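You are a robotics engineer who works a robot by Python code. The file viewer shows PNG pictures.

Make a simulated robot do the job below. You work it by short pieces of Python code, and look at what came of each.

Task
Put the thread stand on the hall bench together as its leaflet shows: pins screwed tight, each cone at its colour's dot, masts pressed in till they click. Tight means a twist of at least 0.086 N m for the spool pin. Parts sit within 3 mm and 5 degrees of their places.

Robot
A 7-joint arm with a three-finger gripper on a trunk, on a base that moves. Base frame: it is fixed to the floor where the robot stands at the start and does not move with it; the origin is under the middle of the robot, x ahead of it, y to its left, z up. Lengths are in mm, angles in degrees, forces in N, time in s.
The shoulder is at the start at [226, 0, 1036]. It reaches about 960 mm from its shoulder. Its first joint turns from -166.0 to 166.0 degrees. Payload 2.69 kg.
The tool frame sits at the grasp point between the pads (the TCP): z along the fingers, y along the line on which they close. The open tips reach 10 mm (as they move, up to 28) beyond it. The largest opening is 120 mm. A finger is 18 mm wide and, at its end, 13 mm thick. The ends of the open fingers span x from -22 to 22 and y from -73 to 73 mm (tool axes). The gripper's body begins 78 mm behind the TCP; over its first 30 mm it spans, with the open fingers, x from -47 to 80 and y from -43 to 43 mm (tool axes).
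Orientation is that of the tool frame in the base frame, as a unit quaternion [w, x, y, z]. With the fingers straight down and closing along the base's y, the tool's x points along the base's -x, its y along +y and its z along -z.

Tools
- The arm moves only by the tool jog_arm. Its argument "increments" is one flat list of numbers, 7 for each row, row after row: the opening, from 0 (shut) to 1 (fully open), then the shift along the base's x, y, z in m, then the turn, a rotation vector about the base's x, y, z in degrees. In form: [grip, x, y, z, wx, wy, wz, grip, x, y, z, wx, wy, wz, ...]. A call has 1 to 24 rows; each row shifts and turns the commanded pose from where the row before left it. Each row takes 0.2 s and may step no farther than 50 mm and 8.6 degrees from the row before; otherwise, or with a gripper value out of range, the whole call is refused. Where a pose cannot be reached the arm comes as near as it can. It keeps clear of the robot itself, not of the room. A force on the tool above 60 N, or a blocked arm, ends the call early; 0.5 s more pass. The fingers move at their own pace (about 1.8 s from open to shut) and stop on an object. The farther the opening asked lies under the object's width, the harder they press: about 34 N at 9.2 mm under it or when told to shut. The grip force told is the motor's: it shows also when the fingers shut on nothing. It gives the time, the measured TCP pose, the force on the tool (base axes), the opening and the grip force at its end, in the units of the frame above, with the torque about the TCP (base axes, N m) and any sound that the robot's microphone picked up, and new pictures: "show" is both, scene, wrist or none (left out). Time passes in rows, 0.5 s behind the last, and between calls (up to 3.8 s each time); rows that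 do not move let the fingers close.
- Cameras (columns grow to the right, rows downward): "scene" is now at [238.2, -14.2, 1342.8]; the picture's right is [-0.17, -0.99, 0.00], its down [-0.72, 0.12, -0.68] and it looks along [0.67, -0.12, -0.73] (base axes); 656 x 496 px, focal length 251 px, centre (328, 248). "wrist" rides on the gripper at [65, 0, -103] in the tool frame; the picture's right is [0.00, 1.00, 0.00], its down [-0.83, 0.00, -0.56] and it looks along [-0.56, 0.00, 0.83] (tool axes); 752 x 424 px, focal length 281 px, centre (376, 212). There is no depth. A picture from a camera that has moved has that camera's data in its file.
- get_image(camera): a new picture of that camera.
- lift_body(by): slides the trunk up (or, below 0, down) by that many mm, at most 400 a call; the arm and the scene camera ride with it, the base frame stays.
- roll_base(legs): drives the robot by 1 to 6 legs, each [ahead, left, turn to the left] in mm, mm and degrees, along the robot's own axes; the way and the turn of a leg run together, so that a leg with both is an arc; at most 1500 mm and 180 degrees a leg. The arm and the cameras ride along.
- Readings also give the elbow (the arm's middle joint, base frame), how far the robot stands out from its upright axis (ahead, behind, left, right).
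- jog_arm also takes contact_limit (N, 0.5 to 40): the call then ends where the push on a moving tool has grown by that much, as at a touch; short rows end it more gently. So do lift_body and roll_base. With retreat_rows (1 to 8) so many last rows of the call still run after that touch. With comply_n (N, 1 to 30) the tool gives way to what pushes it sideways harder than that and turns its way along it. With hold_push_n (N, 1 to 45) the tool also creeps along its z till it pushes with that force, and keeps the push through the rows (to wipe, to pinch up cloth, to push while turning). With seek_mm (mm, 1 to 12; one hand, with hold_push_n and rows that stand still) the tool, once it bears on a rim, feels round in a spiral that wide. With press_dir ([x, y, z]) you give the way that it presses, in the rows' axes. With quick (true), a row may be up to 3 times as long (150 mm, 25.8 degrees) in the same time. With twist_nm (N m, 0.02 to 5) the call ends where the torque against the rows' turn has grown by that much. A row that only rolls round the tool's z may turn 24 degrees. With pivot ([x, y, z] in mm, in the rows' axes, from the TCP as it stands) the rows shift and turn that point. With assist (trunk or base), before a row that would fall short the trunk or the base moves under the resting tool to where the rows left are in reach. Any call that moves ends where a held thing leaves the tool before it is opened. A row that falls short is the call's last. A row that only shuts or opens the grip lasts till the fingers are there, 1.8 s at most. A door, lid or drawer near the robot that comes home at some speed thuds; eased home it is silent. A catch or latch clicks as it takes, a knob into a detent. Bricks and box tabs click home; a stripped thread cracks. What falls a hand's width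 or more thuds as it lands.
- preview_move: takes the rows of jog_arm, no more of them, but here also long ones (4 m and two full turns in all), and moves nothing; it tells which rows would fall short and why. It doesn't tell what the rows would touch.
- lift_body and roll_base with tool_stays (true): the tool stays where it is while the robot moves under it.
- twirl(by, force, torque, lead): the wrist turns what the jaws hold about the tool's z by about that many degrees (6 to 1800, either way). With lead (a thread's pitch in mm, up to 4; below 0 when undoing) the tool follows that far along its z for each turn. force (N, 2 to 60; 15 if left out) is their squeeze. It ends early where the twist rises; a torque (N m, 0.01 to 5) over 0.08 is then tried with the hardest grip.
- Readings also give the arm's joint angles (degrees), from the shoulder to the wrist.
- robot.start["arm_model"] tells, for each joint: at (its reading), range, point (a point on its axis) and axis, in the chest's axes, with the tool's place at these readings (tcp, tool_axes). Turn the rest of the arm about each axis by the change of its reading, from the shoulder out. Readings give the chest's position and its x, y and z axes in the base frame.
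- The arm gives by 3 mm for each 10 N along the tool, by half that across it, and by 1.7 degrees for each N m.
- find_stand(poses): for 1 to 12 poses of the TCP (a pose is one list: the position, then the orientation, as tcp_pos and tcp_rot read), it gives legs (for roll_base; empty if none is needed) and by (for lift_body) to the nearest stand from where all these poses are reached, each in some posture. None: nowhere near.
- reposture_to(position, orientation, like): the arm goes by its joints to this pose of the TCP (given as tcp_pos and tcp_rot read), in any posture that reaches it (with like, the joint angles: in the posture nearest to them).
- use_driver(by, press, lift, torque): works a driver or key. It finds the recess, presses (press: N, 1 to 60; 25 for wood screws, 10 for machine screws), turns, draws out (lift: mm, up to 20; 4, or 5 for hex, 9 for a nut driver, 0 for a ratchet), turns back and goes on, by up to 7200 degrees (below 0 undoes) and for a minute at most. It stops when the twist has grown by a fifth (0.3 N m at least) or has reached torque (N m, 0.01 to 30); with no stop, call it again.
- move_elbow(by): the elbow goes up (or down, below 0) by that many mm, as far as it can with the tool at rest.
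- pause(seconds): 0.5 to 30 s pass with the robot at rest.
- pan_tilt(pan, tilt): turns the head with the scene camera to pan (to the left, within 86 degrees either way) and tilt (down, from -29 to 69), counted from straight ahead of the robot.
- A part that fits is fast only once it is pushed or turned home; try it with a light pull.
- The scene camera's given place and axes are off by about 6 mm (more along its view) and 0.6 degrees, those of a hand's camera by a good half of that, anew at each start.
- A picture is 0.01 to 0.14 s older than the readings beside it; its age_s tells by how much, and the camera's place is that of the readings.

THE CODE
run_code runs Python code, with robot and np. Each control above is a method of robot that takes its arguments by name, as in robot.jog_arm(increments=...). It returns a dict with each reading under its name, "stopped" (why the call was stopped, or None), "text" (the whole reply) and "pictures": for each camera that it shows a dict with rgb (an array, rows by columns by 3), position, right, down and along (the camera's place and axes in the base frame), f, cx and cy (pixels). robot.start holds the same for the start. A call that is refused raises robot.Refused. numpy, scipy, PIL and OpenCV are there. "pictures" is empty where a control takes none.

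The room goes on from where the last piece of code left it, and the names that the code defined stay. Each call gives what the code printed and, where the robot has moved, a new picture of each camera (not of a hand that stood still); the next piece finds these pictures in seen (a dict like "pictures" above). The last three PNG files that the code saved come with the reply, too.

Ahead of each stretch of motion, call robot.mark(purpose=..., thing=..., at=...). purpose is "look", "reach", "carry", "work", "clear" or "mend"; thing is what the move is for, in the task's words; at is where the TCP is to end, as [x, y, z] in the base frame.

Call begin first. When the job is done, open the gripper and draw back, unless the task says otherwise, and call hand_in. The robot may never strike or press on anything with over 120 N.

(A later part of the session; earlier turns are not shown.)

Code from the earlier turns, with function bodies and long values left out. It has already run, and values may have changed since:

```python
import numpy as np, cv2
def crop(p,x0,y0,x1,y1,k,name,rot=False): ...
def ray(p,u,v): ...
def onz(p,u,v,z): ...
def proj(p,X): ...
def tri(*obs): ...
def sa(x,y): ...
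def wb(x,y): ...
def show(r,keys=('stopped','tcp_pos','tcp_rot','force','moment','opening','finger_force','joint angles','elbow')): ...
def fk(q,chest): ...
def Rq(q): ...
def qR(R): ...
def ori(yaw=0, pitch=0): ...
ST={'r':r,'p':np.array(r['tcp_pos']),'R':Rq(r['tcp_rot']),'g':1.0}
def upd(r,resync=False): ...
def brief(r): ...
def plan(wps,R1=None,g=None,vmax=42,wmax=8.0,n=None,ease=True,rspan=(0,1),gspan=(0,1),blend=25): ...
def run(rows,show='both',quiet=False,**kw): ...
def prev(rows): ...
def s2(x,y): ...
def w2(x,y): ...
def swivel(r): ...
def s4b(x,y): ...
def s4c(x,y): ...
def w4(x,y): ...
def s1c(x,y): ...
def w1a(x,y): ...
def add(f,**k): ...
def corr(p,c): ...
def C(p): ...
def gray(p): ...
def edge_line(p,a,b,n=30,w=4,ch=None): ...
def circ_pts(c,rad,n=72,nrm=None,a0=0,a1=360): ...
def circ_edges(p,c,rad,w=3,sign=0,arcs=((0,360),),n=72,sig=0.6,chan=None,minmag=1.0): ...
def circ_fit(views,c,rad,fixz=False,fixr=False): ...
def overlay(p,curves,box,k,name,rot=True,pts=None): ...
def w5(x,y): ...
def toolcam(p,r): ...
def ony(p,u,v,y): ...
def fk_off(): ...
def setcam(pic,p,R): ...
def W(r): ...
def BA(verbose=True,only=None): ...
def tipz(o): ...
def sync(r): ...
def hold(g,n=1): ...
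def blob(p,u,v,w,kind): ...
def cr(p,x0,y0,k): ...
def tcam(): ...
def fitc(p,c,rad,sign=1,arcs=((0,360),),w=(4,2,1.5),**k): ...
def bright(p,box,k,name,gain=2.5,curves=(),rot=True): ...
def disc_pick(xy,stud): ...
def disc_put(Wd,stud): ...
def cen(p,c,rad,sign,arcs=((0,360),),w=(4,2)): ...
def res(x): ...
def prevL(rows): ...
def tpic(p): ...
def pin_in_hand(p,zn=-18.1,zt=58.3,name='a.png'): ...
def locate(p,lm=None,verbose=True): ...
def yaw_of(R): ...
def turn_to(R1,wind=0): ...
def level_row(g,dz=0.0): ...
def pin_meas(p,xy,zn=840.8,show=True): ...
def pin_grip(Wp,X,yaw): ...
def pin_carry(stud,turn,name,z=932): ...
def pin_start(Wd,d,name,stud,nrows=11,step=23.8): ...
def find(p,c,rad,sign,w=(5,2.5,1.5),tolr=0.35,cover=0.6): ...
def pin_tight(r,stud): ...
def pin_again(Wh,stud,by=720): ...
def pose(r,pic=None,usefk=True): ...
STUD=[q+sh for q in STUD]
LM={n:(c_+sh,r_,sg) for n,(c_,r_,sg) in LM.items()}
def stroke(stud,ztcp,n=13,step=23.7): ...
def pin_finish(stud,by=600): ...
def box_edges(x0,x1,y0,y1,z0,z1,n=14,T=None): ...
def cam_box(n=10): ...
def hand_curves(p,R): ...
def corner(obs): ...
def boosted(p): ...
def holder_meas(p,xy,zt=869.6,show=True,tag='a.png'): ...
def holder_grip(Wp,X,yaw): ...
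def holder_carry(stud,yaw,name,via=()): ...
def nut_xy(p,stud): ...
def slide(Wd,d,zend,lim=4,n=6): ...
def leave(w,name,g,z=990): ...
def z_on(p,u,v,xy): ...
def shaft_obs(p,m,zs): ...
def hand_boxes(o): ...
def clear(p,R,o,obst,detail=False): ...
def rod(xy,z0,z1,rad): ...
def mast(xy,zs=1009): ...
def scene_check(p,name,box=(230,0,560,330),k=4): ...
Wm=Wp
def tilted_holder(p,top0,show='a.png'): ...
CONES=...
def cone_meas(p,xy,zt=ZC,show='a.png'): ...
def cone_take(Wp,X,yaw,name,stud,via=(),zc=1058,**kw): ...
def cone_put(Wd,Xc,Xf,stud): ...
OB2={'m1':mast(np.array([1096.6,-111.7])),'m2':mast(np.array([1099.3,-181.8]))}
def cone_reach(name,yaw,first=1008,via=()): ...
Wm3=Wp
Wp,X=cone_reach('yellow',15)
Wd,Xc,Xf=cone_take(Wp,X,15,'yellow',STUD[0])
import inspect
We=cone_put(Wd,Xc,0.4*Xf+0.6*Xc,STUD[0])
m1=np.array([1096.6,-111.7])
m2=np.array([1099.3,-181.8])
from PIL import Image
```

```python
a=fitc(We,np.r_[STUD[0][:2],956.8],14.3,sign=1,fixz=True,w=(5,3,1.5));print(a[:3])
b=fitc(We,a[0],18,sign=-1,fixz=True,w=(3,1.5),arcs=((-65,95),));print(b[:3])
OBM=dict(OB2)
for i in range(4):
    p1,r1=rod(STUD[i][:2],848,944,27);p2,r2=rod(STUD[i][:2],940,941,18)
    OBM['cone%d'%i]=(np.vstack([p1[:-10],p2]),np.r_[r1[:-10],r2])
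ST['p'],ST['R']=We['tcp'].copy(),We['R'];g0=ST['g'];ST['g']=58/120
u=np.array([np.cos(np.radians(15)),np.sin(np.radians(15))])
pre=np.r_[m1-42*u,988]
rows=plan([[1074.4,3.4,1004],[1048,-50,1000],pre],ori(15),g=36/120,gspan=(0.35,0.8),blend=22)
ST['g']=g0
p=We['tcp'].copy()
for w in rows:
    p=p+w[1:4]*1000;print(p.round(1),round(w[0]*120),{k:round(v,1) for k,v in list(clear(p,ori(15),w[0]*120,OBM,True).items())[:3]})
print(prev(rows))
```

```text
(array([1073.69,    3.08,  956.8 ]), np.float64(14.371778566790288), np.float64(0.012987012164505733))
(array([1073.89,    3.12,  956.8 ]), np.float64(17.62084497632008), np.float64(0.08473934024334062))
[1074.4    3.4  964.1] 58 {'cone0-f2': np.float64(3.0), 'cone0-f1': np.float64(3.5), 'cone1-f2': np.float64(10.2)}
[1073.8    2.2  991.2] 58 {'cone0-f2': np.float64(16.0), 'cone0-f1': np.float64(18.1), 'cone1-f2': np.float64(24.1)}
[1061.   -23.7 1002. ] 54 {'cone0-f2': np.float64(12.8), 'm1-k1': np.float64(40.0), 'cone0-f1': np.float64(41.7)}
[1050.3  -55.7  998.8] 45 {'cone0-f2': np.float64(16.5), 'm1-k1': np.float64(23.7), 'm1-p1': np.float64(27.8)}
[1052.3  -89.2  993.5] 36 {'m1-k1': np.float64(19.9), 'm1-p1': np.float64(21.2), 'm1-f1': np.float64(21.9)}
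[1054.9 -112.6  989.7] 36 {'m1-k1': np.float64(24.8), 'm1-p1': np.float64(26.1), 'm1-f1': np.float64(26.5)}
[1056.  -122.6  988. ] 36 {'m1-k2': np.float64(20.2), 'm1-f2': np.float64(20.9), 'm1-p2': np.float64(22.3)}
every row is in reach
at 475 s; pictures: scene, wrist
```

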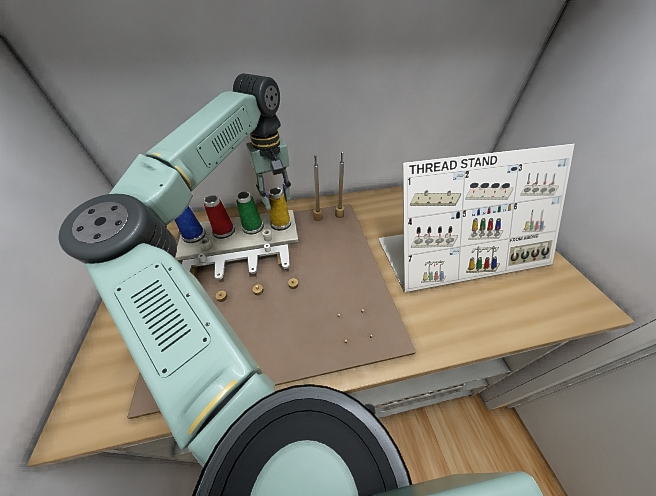

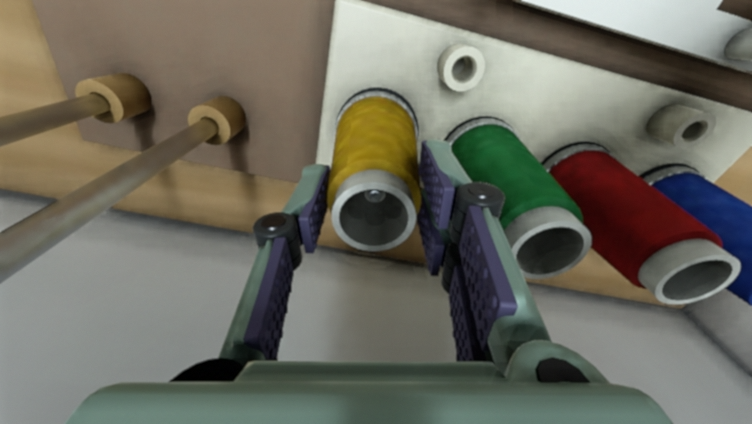

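```python
leave(We,"yellow cone",58,1008)
robot.mark(purpose="reach",thing="first mast",at=[m1[0],m1[1],986])
rows=plan([[1074.4,3.4,1012],[1048,-50,1004],pre],ori(15),g=36/120,gspan=(0.35,0.8),blend=20)
r=run(rows);Wa=W(r);locate(Wa);print(Wa['tcp'])
print(shaft_obs(Wa,m1,range(865,1005,15)))
```

```text
t 478.0 stop None p [1055.5, -122.9, 989.4] cmd [1056.03 -122.57  988.  ] yaw 15.1 z [-0.008, 0.001, -1.0] 
  F [-0.3, 1.3, 1.1] M [-0.02, 0.0, 0.0] open 36.3 gf 0.1 
  q [-29.5, 105.0, 80.1, 75.7, 77.3, 103.3, 116.0] elb [804.3, 119.4, 1138.2] chest [385.4, -23.0, 1036.2]
  >> joints allow a turn about the tool's z of: [50.0, -290.0]
landmarks [('sock2o', [0.2, -1.3], 12.03)] corr [-0.23  1.05  0.18  0.02  0.    0.  ] res 0.2
[1056.07 -122.25  988.6 ]
[(865, np.float64(0.45), np.float64(12.5), [-0.25, 0.97]), (880, np.float64(1.1), np.float64(13.2), [-0.25, 0.97]), (895, np.float64(0.85), np.float64(12.5), [-0.25, 0.97]), (910, np.float64(0.7), np.float64(12.4), [-0.25, 0.97]), (925, np.float64(1.0), np.float64(12.2), [-0.25, 0.97]), (940, np.float64(0.7), np.float64(12.4), [-0.25, 0.97]), (955, np.float64(0.7), np.float64(12.8), [-0.25, 0.97]), (970, np.float64(0.85), np.float64(12.5), [-0.25, 0.97]), (985, np.float64(0.4), np.float64(9.2), [-0.25, 0.97]), (1000, np.float64(0.85), np.float64(10.5), [-0.25, 0.97])]
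at 478 s; pictures: scene, wrist
```

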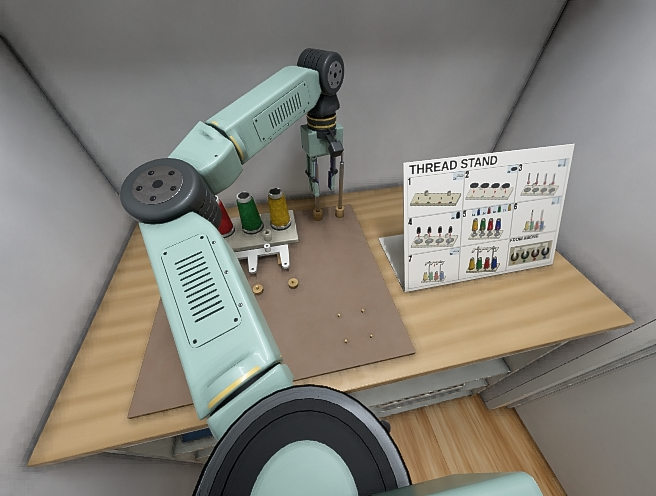

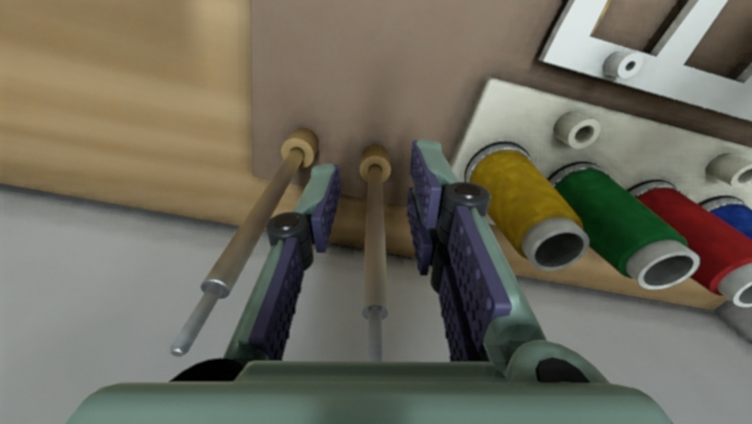

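```python
nrm=np.array([-u[1],u[0]])
m1c=m1+0.8*nrm
ST['p'],ST['R']=Wa['tcp'].copy(),Wa['R']
rows=plan([np.r_[m1c-0.4*nrm,986]],ori(15),g=26/120,n=3,gspan=(0.3,1))
r=run(rows);Wb=W(r);locate(Wb);print(Wb['tcp'],Wb['R'].apply([0,0,1]))
print(shaft_obs(Wb,m1c,range(865,1005,15)))
print(shaft_obs(Wb,m2,range(865,1005,15)))
```

```text
t 479.1 stop None p [1095.8, -113.6, 986.2] cmd [1096.5  -111.31  986.  ] yaw 15.1 z [-0.002, -0.002, -1.0] 
  F [-0.8, 0.1, -0.5] M [-0.01, -0.03, 0.0] open 26.0 gf 0.0 
  q [-25.3, 104.7, 82.1, 64.8, 79.7, 103.2, 123.3] elb [813.1, 94.0, 1130.4] chest [385.4, -23.1, 1036.2]
  >> joints allow a turn about the tool's z of: [40.0, -300.0]
landmarks [('dotY', [0.0, -1.1], 9.12), ('sock2o', [0.0, -1.0], 12.01)] corr [ 0.02  0.97  0.01  0.01 -0.    0.02] res 0.4
[1096.28 -112.35  985.31] [-0. -0. -1.]
[(865, np.float64(-0.2), np.float64(13.0), [-0.27, 0.96]), (880, np.float64(0.1), np.float64(21.6), [-0.27, 0.96]), (895, np.float64(0.05), np.float64(12.5), [-0.27, 0.96]), (910, np.float64(-0.1), np.float64(12.2), [-0.27, 0.96]), (925, np.float64(-0.1), np.float64(12.6), [-0.27, 0.96]), (940, np.float64(1.9), np.float64(8.8), [-0.27, 0.96]), (955, np.float64(1.6), np.float64(9.2), [-0.27, 0.96]), (970, np.float64(2.25), np.float64(16.7), [-0.27, 0.96]), (985, np.float64(2.55), np.float64(13.5), [-0.27, 0.96]), (1000, np.float64(1.85), np.float64(15.7), [-0.27, 0.96])]
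[(865, np.float64(0.5), np.float64(12.6), [0.6, 0.8]), (880, np.float64(0.6), np.float64(12.2), [0.6, 0.8]), (895, np.float64(0.75), np.float64(11.1), [0.6, 0.8]), (910, np.float64(0.7), np.float64(11.4), [0.6, 0.8]), (925, np.float64(0.6), np.float64(11.0), [0.6, 0.8]), (940, np.float64(0.65), np.float64(11.3), [0.6, 0.8]), (955, np.float64(0.4), np.float64(11.8), [0.6, 0.8]), (970, np.float64(0.4), np.float64(11.8), [0.6, 0.8]), (985, np.float64(0.25), np.float64(11.5), [0.6, 0.8]), (1000, np.float64(0.6), np.float64(11.4), [0.6, 0.8])]
at 479 s; pictures: scene, wrist
```

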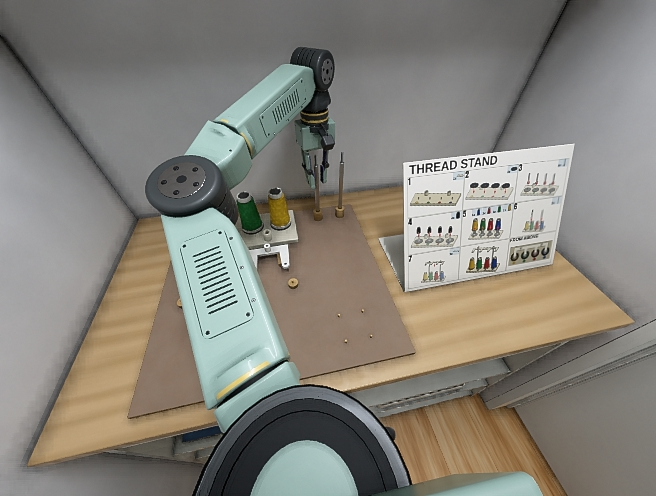

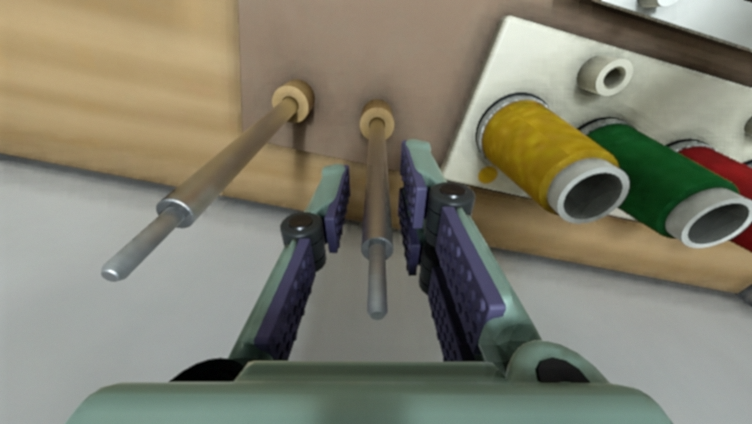

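```python
ST['p'],ST['R']=Wb['tcp'].copy(),Wb['R']
r=run([[18/120,0.0002,0.001,0,0,0,0],[0,0,0,0,0,0,0],[0,0,0,0,0,0,0]]);Wc=W(r);locate(Wc);print(Wc['tcp'])
print(r['opening'],r['force'])
```

```text
t 480.2 stop None p [1096.5, -111.7, 986.7] cmd [1096.48 -111.35  985.31] yaw 15.1 z [0.0, -0.002, -1.0] 
  F [0.1, 0.6, 0.0] M [0.03, -0.01, 0.0] open 10.4 gf 34.1 
  q [-25.4, 104.7, 82.1, 64.7, 79.7, 103.2, 123.4] elb [811.0, 94.7, 1132.5] chest [385.5, -23.2, 1036.2]
  >> mean force: [-0.05, -0.15, -0.06]
  >> joints allow a turn about the tool's z of: [40.0, -300.0]
landmarks [('dotY', [-0.0, -0.7], 9.05), ('sock2o', [-0.2, -0.7], 12.0)] corr [ 0.07  0.65 -0.03  0.01  0.   -0.02] res 0.2
[1096.76 -111.24  985.84]
10.4 [0.1, 0.6, 0.0]
at 480 s; pictures: scene, wrist
```

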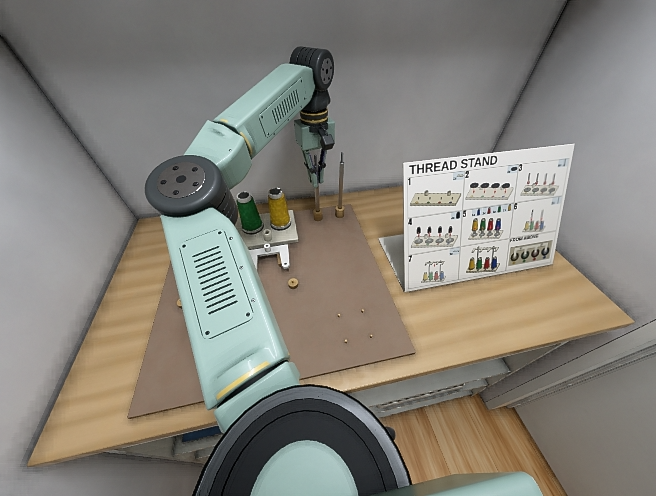

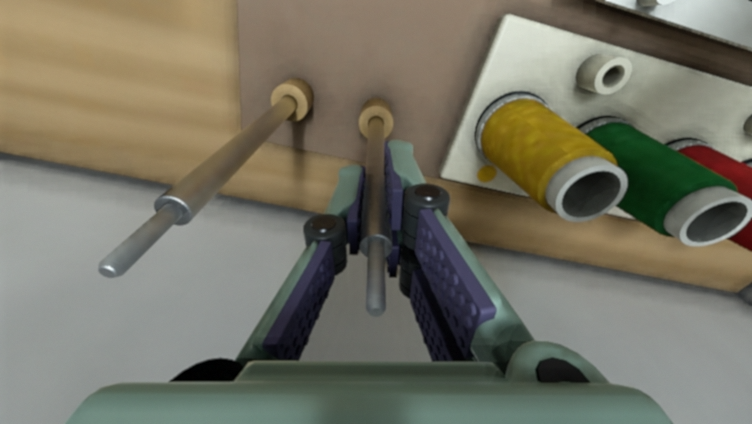

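```python
robot.mark(purpose="carry",thing="first mast",at=[1010.3,205.9,1000])
ST['p'],ST['R']=Wc['tcp'].copy(),Wc['R']
r=run([[0,0,0,0.010,0,0,0],[0,0,0,0.020,0,0,0],[0,0,0,0.020,0,0,0]]);Wl=W(r);locate(Wl);print(Wl['tcp'])
crop(Wl,(320,70,440,330),4,'a.png') if False else None
Image.fromarray(Wl['rgb'][60:330,310:440]).resize((520,1080),Image.BICUBIC).save('a.png')
```

```text
t 481.3 stop None p [1096.3, -112.3, 1037.3] cmd [1096.76 -111.24 1035.84] yaw 15.1 z [0.0, -0.002, -1.0] 
  F [0.5, -0.2, -0.9] M [0.0, -0.01, -0.02] open 10.4 gf 34.6 
  q [-22.8, 108.7, 80.7, 58.6, 78.2, 107.3, 125.9] elb [810.4, 75.3, 1158.1] chest [385.6, -23.2, 1036.1]
  >> joints allow a turn about the tool's z of: [40.0, -300.0]
landmarks [('dotY', [-0.0, -1.3], 8.91), ('sock2o', [0.1, -1.1], 12.02), ('sock1o', [0.2, -1.3], 11.91)] corr [ 0.02  1.    0.11  0.02 -0.    0.03] res 0.3
[1097.02 -111.82 1035.99]
at 481 s; pictures: scene, wrist, a.png
```

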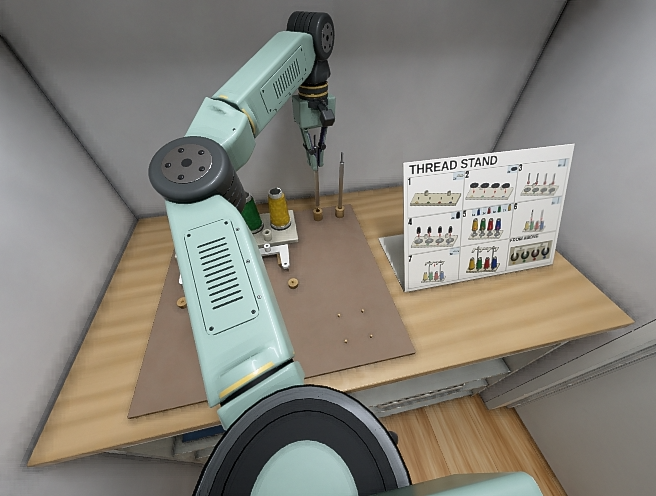

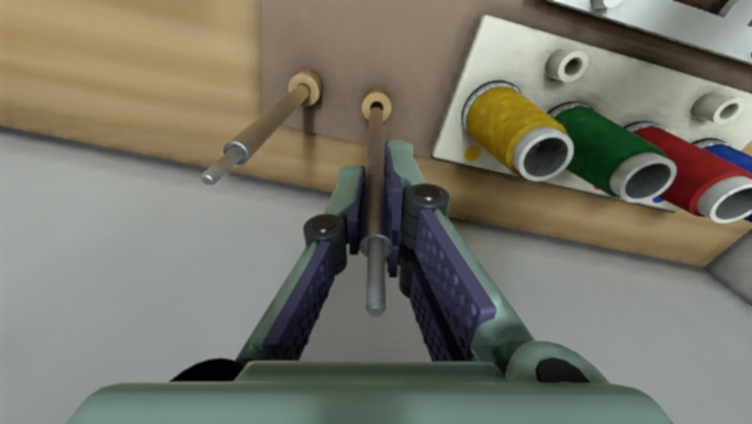

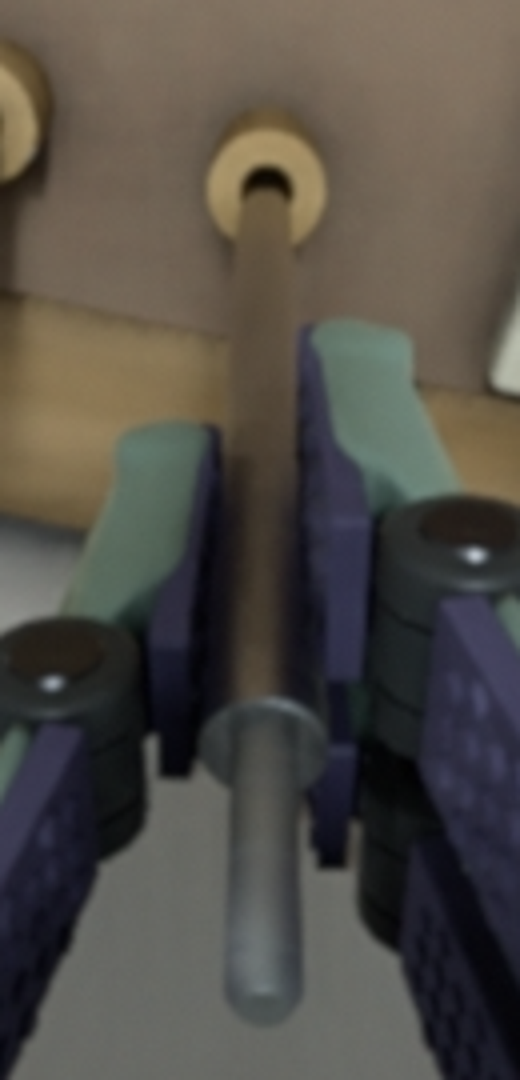

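```python
def ray(p,uv):
    pc=C(p);d=pc['along']+(uv[0]-pc['cx'])/pc['f']*pc['right']+(uv[1]-pc['cy'])/pc['f']*pc['down'];return pc['position'],d/np.linalg.norm(d)
def toolray(p,uv):
    o,d=ray(p,uv);Ri=p['R'].inv();return Ri.apply(o-p['tcp']),Ri.apply(d)
g=gray(Wl)
print(np.round(g[98:114,372:381]).astype(int))
for v in (106,107,108):
    o,d=toolray(Wl,(376.5,v))
    for x in (5,6): t=(x-o[0])/d[0];print(v,x,o+t*d)
for p in (Wb,Wc,Wl):
    a=fitc(p,np.r_[p['tcp'][:2],1008+p['tcp'][2]-985.8 if p is Wl else 1008],6,sign=-1,fixz=True,w=(2,1.2),arcs=((-60,90),))
    print(a[:3],p['R'].inv().apply(a[0]-p['tcp']))
print(shaft_obs(Wl,Wl['tcp'][:2],range(895,1000,15)))
```

```text
[[141 141 141 140 139 139 139 138 137]
 [140 143 143 141 139 139 141 139 138]
 [139 136 131 126 123 123 128 132 135]
 [128 109  94  84  80  81  88  99 117]
 [ 99  69  45  33  30  34  39  55  83]
 [ 64  31  15  10   9  10  12  21  46]
 [ 33  12   8  10  11  11   8   9  19]
 [ 20  11  12  12  14  12  12  10  11]
 [ 22  22  27  30  30  29  27  21  15]
 [ 37  46  55  58  58  59  55  44  29]
 [ 59  69  77  79  78  79  76  68  52]
 [ 77  83  84  86  85  85  86  83  72]
 [ 86  87  85  84  86  86  87  88  83]
 [ 87  86  85  85  86  86  87  89  87]
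 [ 86  86  86  86  85  86  87  88  87]
 [ 86  85  87  86  85  87  87  87  88]]
106 5 [  5.     0.84 167.22]
106 6 [  6.     0.84 163.05]
107 5 [  5.     0.85 163.56]
107 6 [  6.     0.85 159.45]
108 5 [  5.     0.85 159.99]
108 6 [  6.     0.85 155.93]
(array([1098.3 , -109.91, 1008.  ]), np.float64(3.679738306436155), np.float64(0.14234735766532602)) [ -2.54   1.81 -22.7 ]
(array([1100.08, -111.65, 1008.  ]), np.float64(4.92167541702185), np.float64(5.548156779915416e-07)) [ -3.09  -1.28 -22.16]
(array([1095.53, -110.97, 1058.19]), np.float64(6.916881024036196), np.float64(0.18282375470061857)) [  1.24   1.2  -22.2 ]
[(895, np.float64(0.8), np.float64(15.4), [-0.25, 0.97]), (910, np.float64(-0.85), np.float64(14.7), [-0.25, 0.97]), (925, np.float64(-1.55), np.float64(13.3), [-0.25, 0.97]), (940, np.float64(-0.25), np.float64(9.9), [-0.25, 0.97]), (955, np.float64(-0.85), np.float64(19.1), [-0.25, 0.97]), (970, np.float64(2.6), np.float64(15.0), [-0.25, 0.97]), (985, np.float64(3.35), np.float64(14.3), [-0.25, 0.97])]
at 481 s; pictures: none, as the robot has not moved
```

```python
s1=LM['sock1'][0].copy();s2=LM['sock2'][0].copy();print(s1,s2)
ST['p'],ST['R']=Wl['tcp'].copy(),Wl['R']
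tg=np.r_[s1[:2]-0.85*nrm,1037]
rows=plan([[1012,-40,1050],[1006,150,1048],tg],ori(15),blend=45,vmax=45)
print(len(rows),prev(rows))
p=ST['p'].copy()
for w in rows:
    p=p+w[1:4]*1000;print(p.round(1),round(min(np.linalg.norm(p[:2]-s[:2]) for s in STUD)-27-6,1))
```

```text
[1010.26  205.85  867.87] [1016.52   42.05  867.87]
10 every row is in reach
[1084.  -100.8 1038.1] 71.9
[1057.9  -78.7 1042.4] 50.9
[1027.7  -48.7 1047.3] 36.8
[1011.9   -9.1 1049.5] 30.3
[1009.7   33.9 1049.2] 38.1
[1008.3   76.9 1048.8] 30.1
[1007.   119.9 1048.2] 39.5
[1007.4  162.8 1044.9] 27.5
[1009.5  192.4 1039.5] 30.4
[1010.5  205.  1037. ] 35.5
at 481 s; pictures: scene, wrist
```

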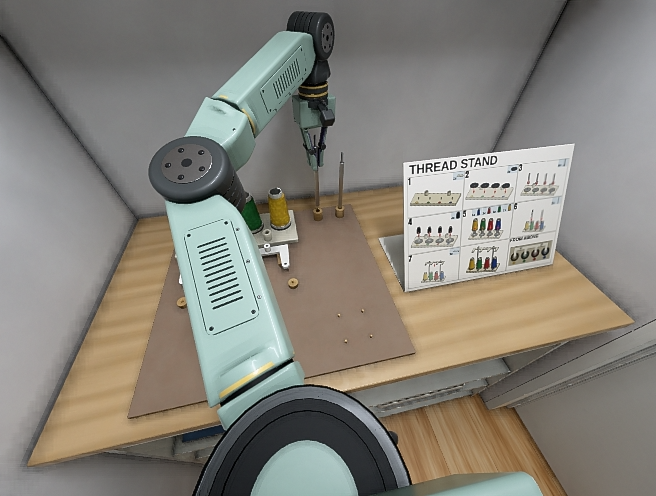

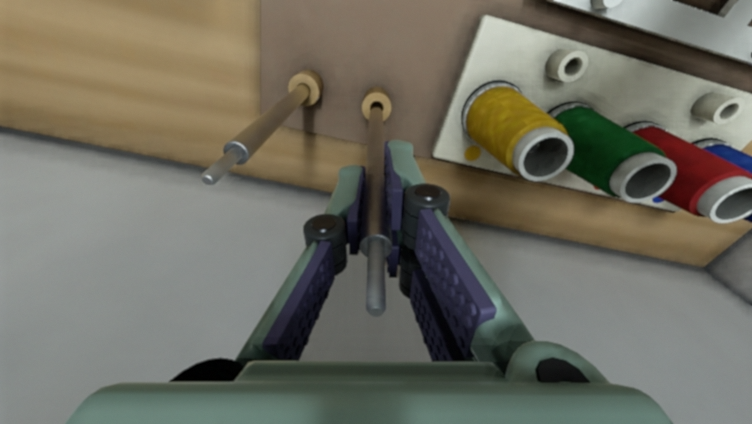

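```python
r=run(rows);Wd=W(r);locate(Wd);print(Wd['tcp'],Wd['R'].apply([0,0,1]))
Image.fromarray(Wd['rgb'][60:160,326:426]).resize((900,900),Image.BICUBIC).save('a.png')
```

```text
t 483.8 stop None p [1010.6, 205.7, 1038.0] cmd [1010.48  205.02 1037.  ] yaw 15.1 z [0.004, -0.001, -1.0] 
  F [0.4, -0.7, -0.6] M [-0.03, 0.02, -0.01] open 10.4 gf 33.8 
  q [-62.2, 107.4, 75.5, 73.1, 76.8, 108.2, 149.8] elb [676.5, 263.4, 1149.5] chest [385.5, -23.2, 1035.2]
  >> joints allow a turn about the tool's z of: [20.0, -320.0]
landmarks [('sock1', [1.5, 0.3], 7.63), ('sock2o', [0.3, -0.1], 12.09), ('sock1o', [0.4, -0.1], 12.1)] corr [-0.61 -0.04 -0.17  0.    0.01  0.11] res 2.7
[1009.78  205.75 1037.23] [ 0. -0. -1.]
at 484 s; pictures: scene, wrist, a.png
```

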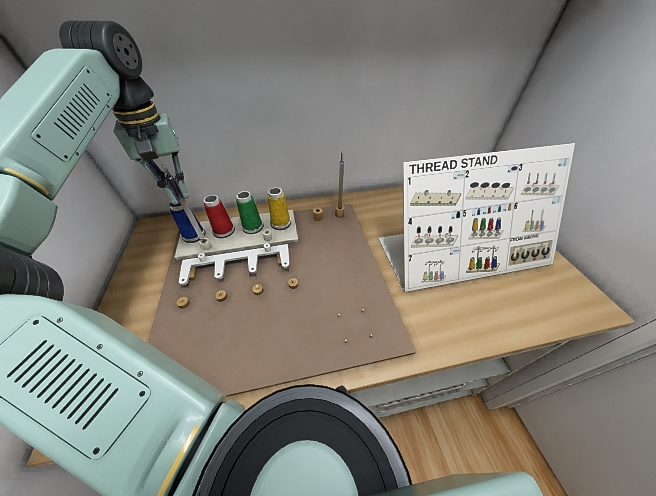

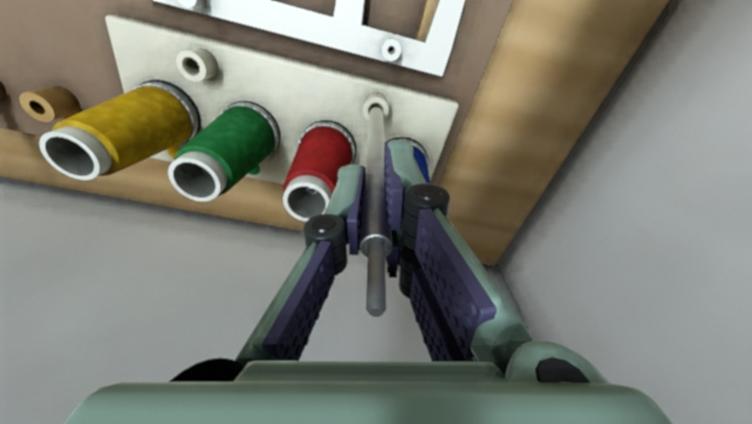

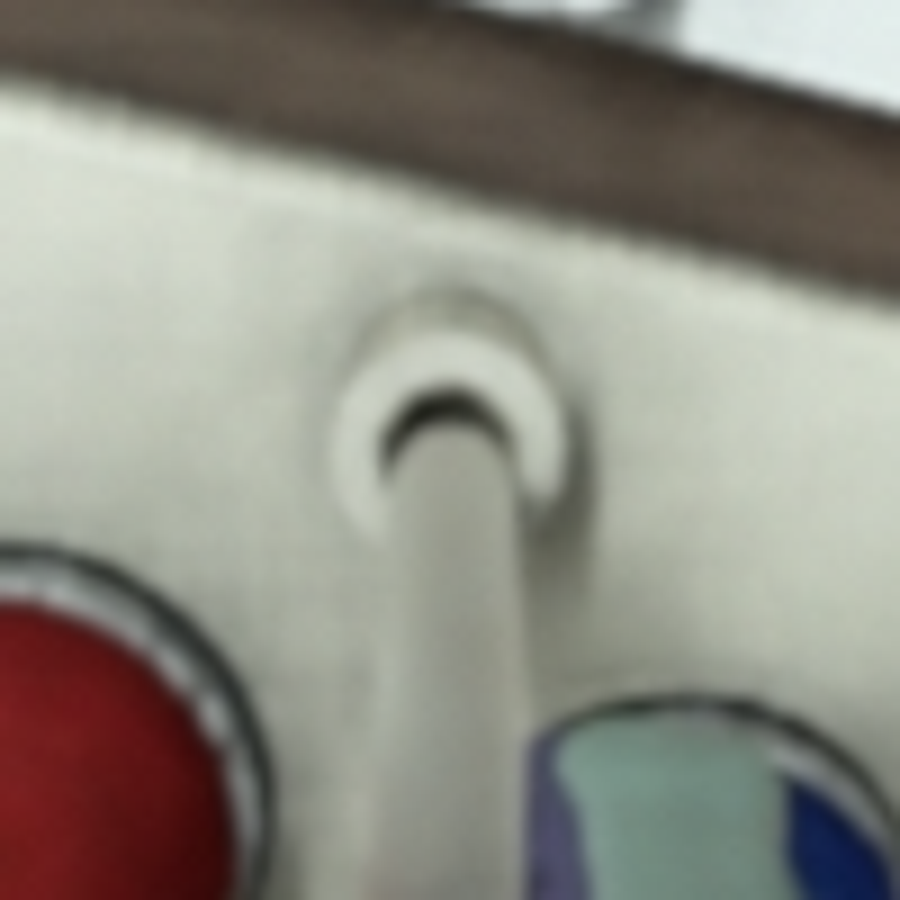

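```python
a=fitc(Wd,s1,12,sign=-1,fixz=True,w=(2.5,1.5),arcs=((15-115,15+115),));print(a[:3]);
a2=fitc(Wd,s1,12,sign=-1,fixz=True,w=(2.5,1.5),arcs=((195-115,195+115),));print(a2[:3]);
b=fitc(Wd,s1,7.3,sign=1,fixz=True,w=(1.5,1),arcs=((195-85,195+85),));print(b[:3]);
for q in (a,a2,b): print(Wd['R'].inv().apply(q[0]-Wd['tcp']))
tip=Wd['tcp']+Wd['R'].apply([0.3,0.85,158.3]);print(tip)
overlay(Wd,[circ_pts(a2[0],12,36),circ_pts(a2[0],7.2,36),circ_pts(tip,6,24)],(346,80,406,140),14,'a.png')
```

```text
(array([1009.98,  205.73,  867.87]), np.float64(12.066210634183804), np.float64(0.059715615520872546))
(array([1009.93,  205.72,  867.87]), np.float64(12.08181590454061), np.float64(0.09479512575522832))
(array([1010.57,  206.  ,  867.87]), np.float64(7.247178104668891), np.float64(0.09082939905360302))
[  0.27   0.19 169.36]
[  0.31   0.2  169.36]
[ -0.38   0.29 169.36]
[1009.74  206.37  878.93]
at 484 s; pictures: a.png
```

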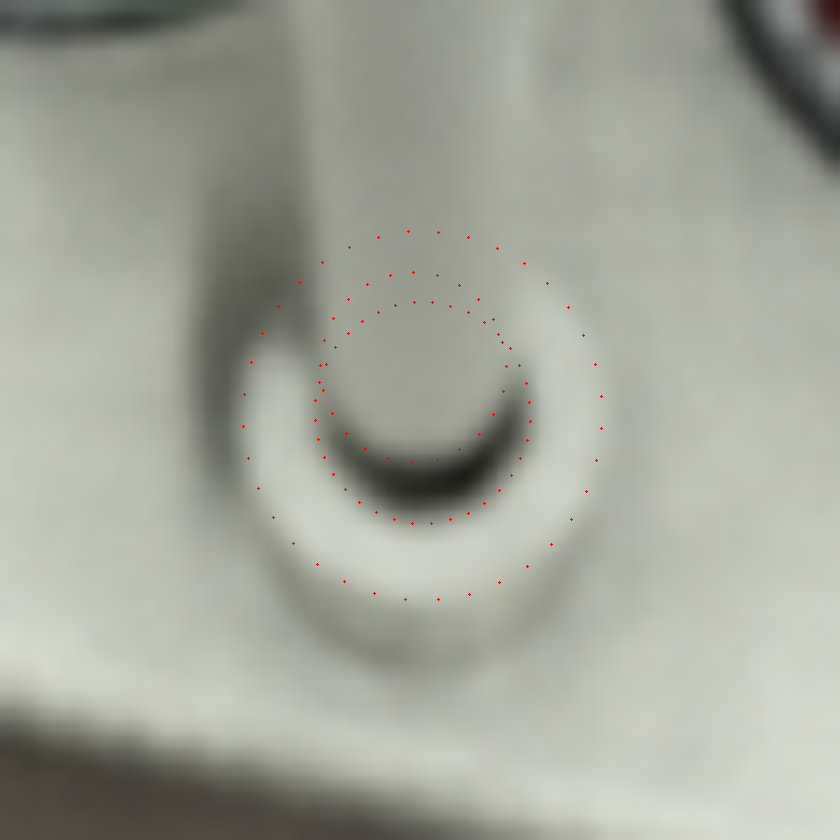

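```python
We=slide(Wd,np.array([0.3,-0.4]),998,lim=5,n=6)
print(We['tcp'][2]-158.3)
```

```text
t 486.2 stop stopped in row 7: the force on the tool changed by as much as was asked; the commanded pose now lies on the row's line, as far along as the tool got p [1010.7, 205.1, 1002.4] cmd [1010.7  205.1 1002.4] yaw 15.1 z [0.006, -0.001, -1.0] 
  F [3.2, -0.6, -1.2] M [-0.01, -0.11, 0.0] open 10.4 gf 33.2 
  q [-63.5, 104.6, 76.9, 77.0, 78.3, 105.4, 148.3] elb [670.0, 270.5, 1131.2] chest [384.2, -23.3, 1035.5]
  >> joints allow a turn about the tool's z of: [20.0, -320.0]
  >> heard: snap
  >> stopped in row 7: the force on the tool changed by as much as was asked; the commanded pose now lies on the row's line, as far along as the tool got
landmarks [('sock1', [0.9, -0.4], 7.55), ('sock2o', [0.6, -0.7], 12.09), ('sock1o', [0.8, -0.6], 12.3)] corr [-0.71  0.52 -0.21  0.01  0.01  0.07] res 0.4
[1010.23  205.34 1002.49]
844.1945352211994
at 486 s; pictures: scene, wrist
```

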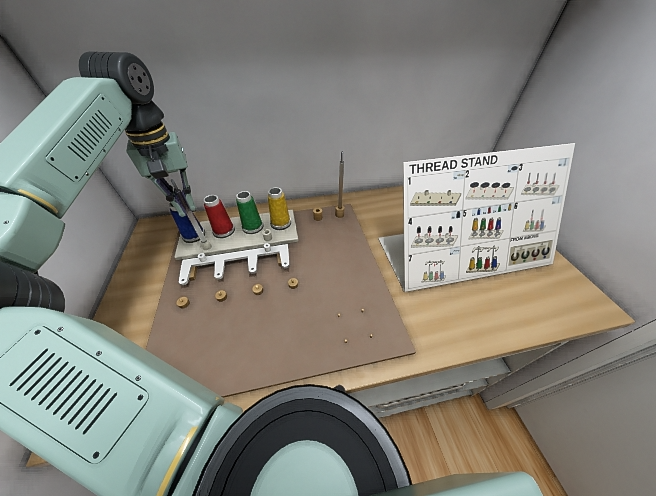

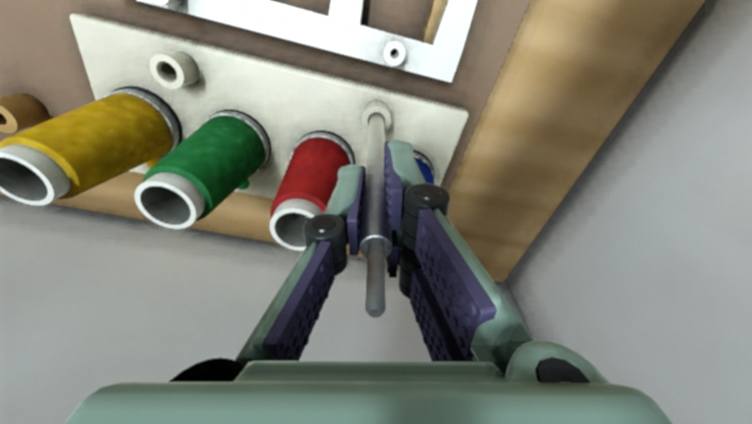

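```python
robot.mark(purpose="work",thing="first mast",at=[1010.3,205.6,1001])
r=run([[0,0,0,-0.003,0,0,0],[0,0,0,0,0,0,0],[0,0,0,0,0,0,0]],show=None)
r=run([[0,0,0,0.0042,0,0,0],[0,0,0,0,0,0,0],[0,0,0,0,0,0,0]]);Wp=W(r);locate(Wp);print(Wp['tcp'])
```

```text
t 486.9 stop None p [1010.7, 205.1, 1002.4] cmd [1010.7  205.1  999.4] yaw 15.2 z [0.006, -0.001, -1.0] 
  F [0.9, 0.0, 4.9] M [-0.03, -0.02, 0.0] open 10.4 gf 33.7 
  q [-63.5, 104.5, 77.0, 76.9, 78.4, 105.3, 148.3] elb [666.2, 268.9, 1131.8] chest [383.8, -23.3, 1035.8]
  >> mean force: [1.75, -0.41, 4.29]
  >> joints allow a turn about the tool's z of: [20.0, -320.0]
t 487.6 stop None p [1010.8, 205.1, 1002.4] cmd [1010.7  205.1 1003.6] yaw 15.2 z [0.004, -0.001, -1.0] 
  F [0.0, -1.2, -2.2] M [-0.01, -0.03, -0.01] open 10.4 gf 33.8 
  q [-63.5, 104.6, 77.0, 76.9, 78.3, 105.4, 148.3] elb [670.0, 269.1, 1132.9] chest [384.1, -23.2, 1035.5]
  >> mean force: [0.2, -0.18, -2.06]
  >> joints allow a turn about the tool's z of: [20.0, -320.0]
landmarks [('sock2o', [0.6, -0.1], 12.09), ('sock1o', [0.4, -0.2], 12.21)] corr [-0.42  0.15  0.01  0.    0.   -0.04] res 0.1
[1010.55  205.35 1002.48]
at 488 s; pictures: scene, wrist
```

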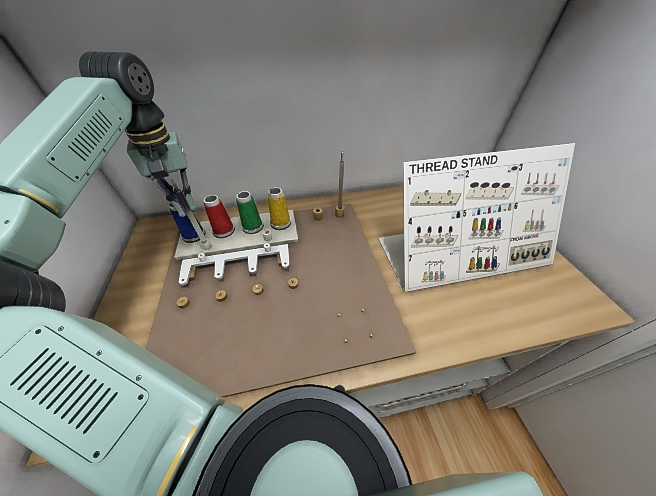

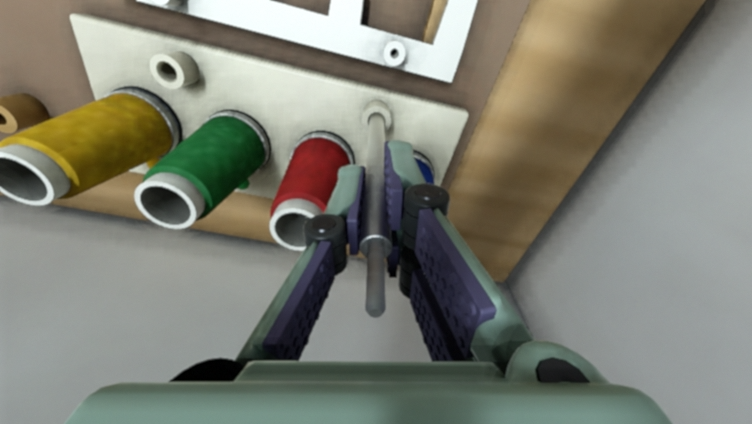

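```python
m2c=m2+[-0.1,0.75]
OBM.pop('m1');
def mast_in(xy):
    a,b=rod(xy,845,1024,6),rod(xy,1025,1054,3.5);return np.vstack([a[0],b[0]]),np.r_[a[1],b[1]]
OBM['M1']=mast_in(s1[:2])
ST['p'],ST['R']=Wp['tcp']+[0,0,1.2],Wp['R']
g0=ST['g'];ST['g']=30/120
pre2=np.r_[m2c-42*u,988]
rows=plan([np.r_[Wp['tcp'][:2]-58*u,1003],[1035,-170,992],pre2],ori(15),g=36/120,blend=22,vmax=46)
ST['g']=g0
p=ST['p'].copy()
for w in rows:
    p=p+w[1:4]*1000;print(p.round(1),round(w[0]*120),{k:round(float(v),1) for k,v in list(clear(p,ori(15),w[0]*120,OBM,True).items())[:3]})
```

```text
[ 993.5  200.8 1003.5] 30 {'M1-f2': 8.6, 'M1-k2': 9.6, 'M1-p2': 10.6}
[ 961.6  187.2 1002.9] 31 {'M1-k2': 23.9, 'M1-f2': 25.4, 'M1-p2': 26.1}
[ 964.8  144.4 1001.6] 31 {'M1-k2': 31.5, 'M1-p2': 32.6, 'M1-f2': 35.5}
[ 974.4  101.2 1000.3] 32 {'M1-p2': 59.2, 'M1-k2': 60.5, 'M1-body': 62.8}
[984.1  58.1 999. ] 32 {'cone1-f2': 55.4, 'cone0-f1': 62.1, 'cone1-f1': 67.9}
[993.7  15.  997.6] 33 {'cone0-f1': 51.0, 'cone0-f2': 55.9, 'cone1-f2': 57.0}
[1003.3  -28.1  996.3] 34 {'cone0-f2': 41.2, 'cone0-f1': 57.1, 'cone0-k2': 65.2}
[1012.9  -71.2  995. ] 34 {'cone0-f2': 46.0, 'cone0-k2': 67.2, 'cone0-p2': 75.7}
[1022.6 -114.3  993.7] 35 {'m2-p1': 58.9, 'm2-k1': 59.2, 'm2-body': 60.7}
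[1032.6 -157.3  992.3] 35 {'m2-k1': 41.1, 'm2-p1': 42.1, 'm2-f1': 43.7}
[1049.  -183.   989.6] 36 {'m2-k1': 32.5, 'm2-k2': 33.6, 'm2-p1': 33.7}
[1058.6 -191.9  988. ] 36 {'m2-k2': 20.7, 'm2-f2': 21.3, 'm2-p2': 22.8}
at 488 s; pictures: none, as the robot has not moved
```

```python
robot.mark(purpose="clear",thing="first mast",at=[float(Wp['tcp'][0]-58*u[0]),float(Wp['tcp'][1]-58*u[1]),1003])
r=run(hold(30/120,1),quiet=True,show=None)
robot.mark(purpose="reach",thing="second mast",at=[m2c[0],m2c[1],986])
r=run(rows);Wa=W(r);locate(Wa);print(Wa['tcp'])
print(shaft_obs(Wa,m2c,range(865,1005,15)))
```

```text
t 491.4 stop None p [1057.8, -193.0, 987.9] cmd [1058.63 -191.92  988.  ] yaw 14.9 z [0.001, 0.004, -1.0] 
  F [0.1, -0.7, 0.5] M [0.02, -0.04, 0.02] open 36.1 gf 0.1 
  q [-20.9, 108.6, 85.7, 71.0, 73.7, 100.0, 112.8] elb [816.7, 66.1, 1151.9] chest [383.9, -23.2, 1035.5]
  >> joints allow a turn about the tool's z of: [60.0, -290.0]
landmarks [('dotY', [0.1, -1.7], 9.0), ('sock2o', [0.2, -1.6], 11.92)] corr [-0.1   1.25  0.19  0.02 -0.    0.04] res 0.3
[1057.68 -191.65  988.37]
[(865, np.float64(-2.05), np.float64(16.1), [-0.25, 0.97]), (880, np.float64(0.45), np.float64(12.7), [-0.25, 0.97]), (895, np.float64(0.35), np.float64(12.3), [-0.25, 0.97]), (910, np.float64(0.6), np.float64(12.4), [-0.25, 0.97]), (925, np.float64(0.4), np.float64(12.4), [-0.25, 0.97]), (940, np.float64(0.35), np.float64(12.5), [-0.25, 0.97]), (955, np.float64(0.5), np.float64(12.4), [-0.25, 0.97]), (970, np.float64(0.45), np.float64(12.3), [-0.25, 0.97]), (985, np.float64(0.8), np.float64(11.0), [-0.25, 0.97]), (1000, np.float64(0.6), np.float64(11.2), [-0.25, 0.97])]
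at 491 s; pictures: scene, wrist
```

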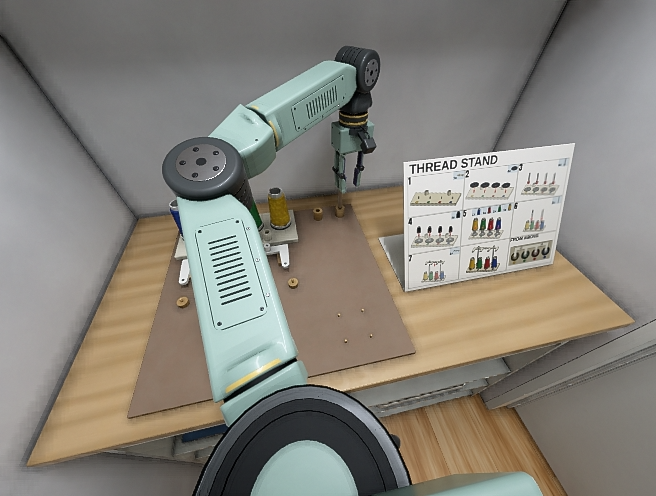

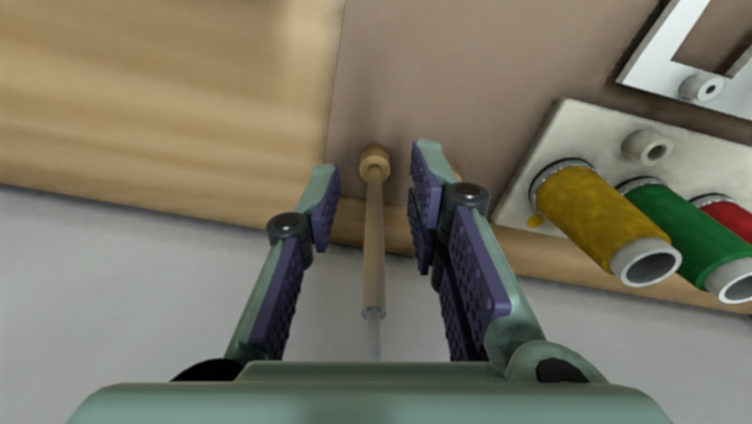

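```python
m2d=m2c+0.45*nrm
ST['p'],ST['R']=Wa['tcp'].copy(),Wa['R']
rows=plan([np.r_[m2d-0.4*nrm+[0.1,0.6],986]],ori(15),g=26/120,n=3,gspan=(0.3,1))
r=run(rows);Wb2=W(r);locate(Wb2);print(Wb2['tcp'],Wb2['R'].apply([0,0,1]))
print(shaft_obs(Wb2,m2d,range(865,1005,15)))
a=fitc(Wb2,np.r_[m2d,856],14.2,sign=-1,fixz=True,w=(2.5,1.5),arcs=((195-130,195+130),));print(a[:3],a[0]-Wb2['tcp'])
a=fitc(Wb,np.r_[m1c,856],14.2,sign=-1,fixz=True,w=(2.5,1.5),arcs=((195-130,195+130),));print(a[:3],a[0]-Wb['tcp'])
```

```text
t 492.4 stop None p [1098.9, -181.5, 985.1] cmd [1099.29 -180.4   986.  ] yaw 14.5 z [-0.002, 0.002, -1.0] 
  F [-0.4, -0.1, 0.6] M [-0.02, 0.01, 0.0] open 26.0 gf 0.1 
  q [-16.2, 107.5, 87.8, 58.6, 76.1, 101.0, 121.5] elb [824.3, 37.1, 1147.9] chest [383.9, -23.2, 1035.5]
  >> joints allow a turn about the tool's z of: [50.0, -300.0]
landmarks [('dotY', [-0.0, -0.7], 9.08), ('sock2o', [-0.1, -0.6], 11.9)] corr [ 0.06  0.6  -0.01  0.01 -0.   -0.  ] res 0.3
[1099.57 -180.42  985.61] [-0.  0. -1.]
[(865, np.float64(-1.9), np.float64(16.8), [-0.24, 0.97]), (880, np.float64(-0.25), np.float64(21.5), [-0.24, 0.97]), (895, np.float64(-0.0), np.float64(13.0), [-0.24, 0.97]), (910, np.float64(-1.95), np.float64(9.1), [-0.24, 0.97]), (925, np.float64(-0.95), np.float64(11.3), [-0.24, 0.97]), (940, np.float64(-0.4), np.float64(12.4), [-0.24, 0.97]), (955, np.float64(-0.75), np.float64(11.7), [-0.24, 0.97]), (970, np.float64(1.15), np.float64(9.3), [-0.24, 0.97]), (985, np.float64(2.2), np.float64(17.0), [-0.24, 0.97]), (1000, np.float64(2.25), np.float64(17.1), [-0.24, 0.97])]
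(array([1099.27, -180.85,  856.  ]), np.float64(14.216786916224274), np.float64(0.09469329366382706)) [  -0.31   -0.43 -129.61]
(array([1096.79, -110.86,  856.  ]), np.float64(14.189349192140327), np.float64(0.0934261954037986)) [   0.5     1.49 -129.31]
at 492 s; pictures: scene, wrist
```

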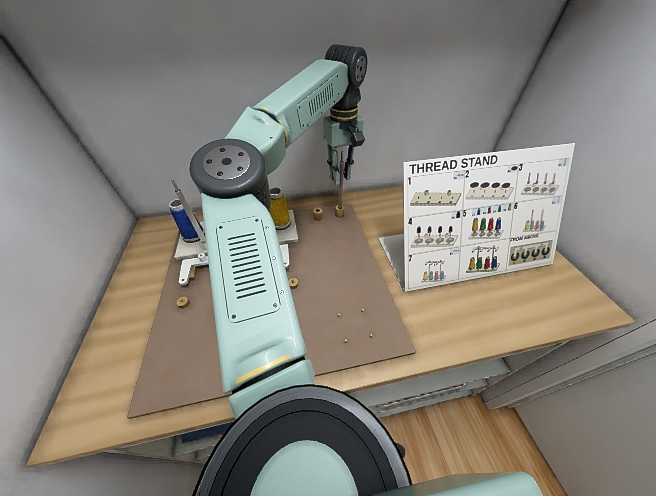

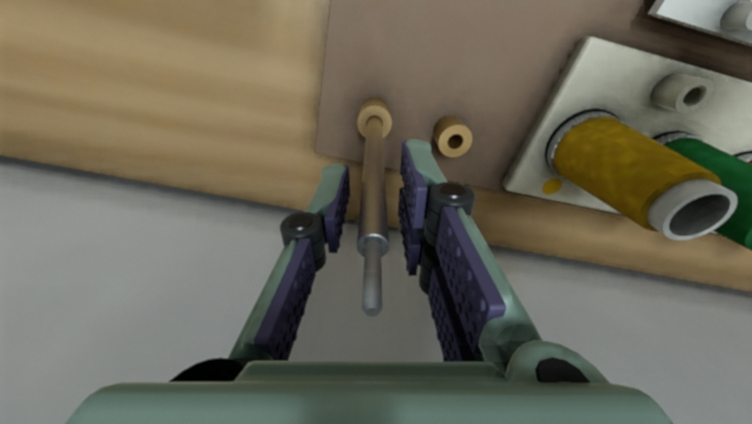

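```python
ST['p'],ST['R']=Wb2['tcp'].copy(),Wb2['R']
r=run([[18/120,0.0,-0.0008,0,0,0,0],[0,0,0,0,0,0,0],[0,0,0,0,0,0,0]]);Wc=W(r);locate(Wc);print(Wc['tcp'])
if 9<r['opening']<12 and np.linalg.norm(r['force'])<4:
    robot.mark(purpose="carry",thing="second mast",at=[1016.5,42,1002])
    ST['p'],ST['R']=Wc['tcp'].copy(),Wc['R']
    tg=np.r_[s2[:2]-0.6*nrm,1037]
    rows=plan([np.r_[Wc['tcp'][:2],1047],[1012,-45,1047],tg],ori(14.7),blend=16,vmax=40)
    p=ST['p'].copy()
    for w in rows:
        p=p+w[1:4]*1000;print(p.round(1),round(min(np.linalg.norm(p[:2]-s[:2]) for s in STUD)-27-6,1))
```

```text
t 493.8 stop None p [1100.0, -181.7, 984.6] cmd [1099.57 -181.22  985.61] yaw 14.5 z [-0.001, -0.006, -1.0] 
  F [0.4, 0.6, 0.3] M [0.01, 0.0, -0.01] open 10.4 gf 33.5 
  q [-16.3, 107.3, 87.6, 58.7, 75.9, 100.8, 121.4] elb [822.2, 40.0, 1144.1] chest [384.0, -23.3, 1035.5]
  >> mean force: [0.41, 0.29, -0.14]
  >> joints allow a turn about the tool's z of: [50.0, -300.0]
landmarks [('dotY', [0.1, -1.5], 9.08), ('sock2o', [0.2, -1.8], 11.81)] corr [-0.25  1.14  0.32  0.03  0.01 -0.01] res 0.2
[1099.58 -181.06  984.88]
[1099.6 -181.1  999.7] 153.4
[1099.6 -181.1 1029.4] 153.4
[1085.8 -159.6 1047. ] 130.7
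[1065.7 -128.5 1047. ] 99.3
[1045.7  -97.3 1047. ] 71.8
[1025.6  -66.1 1047. ] 51.8
[1012.8  -32.1 1045.5] 37.8
[1014.7    4.7 1041.3] 26.3
[1016.1   30.4 1038.3] 30.8
[1016.7   41.5 1037. ] 35.7
at 494 s; pictures: scene, wrist
```

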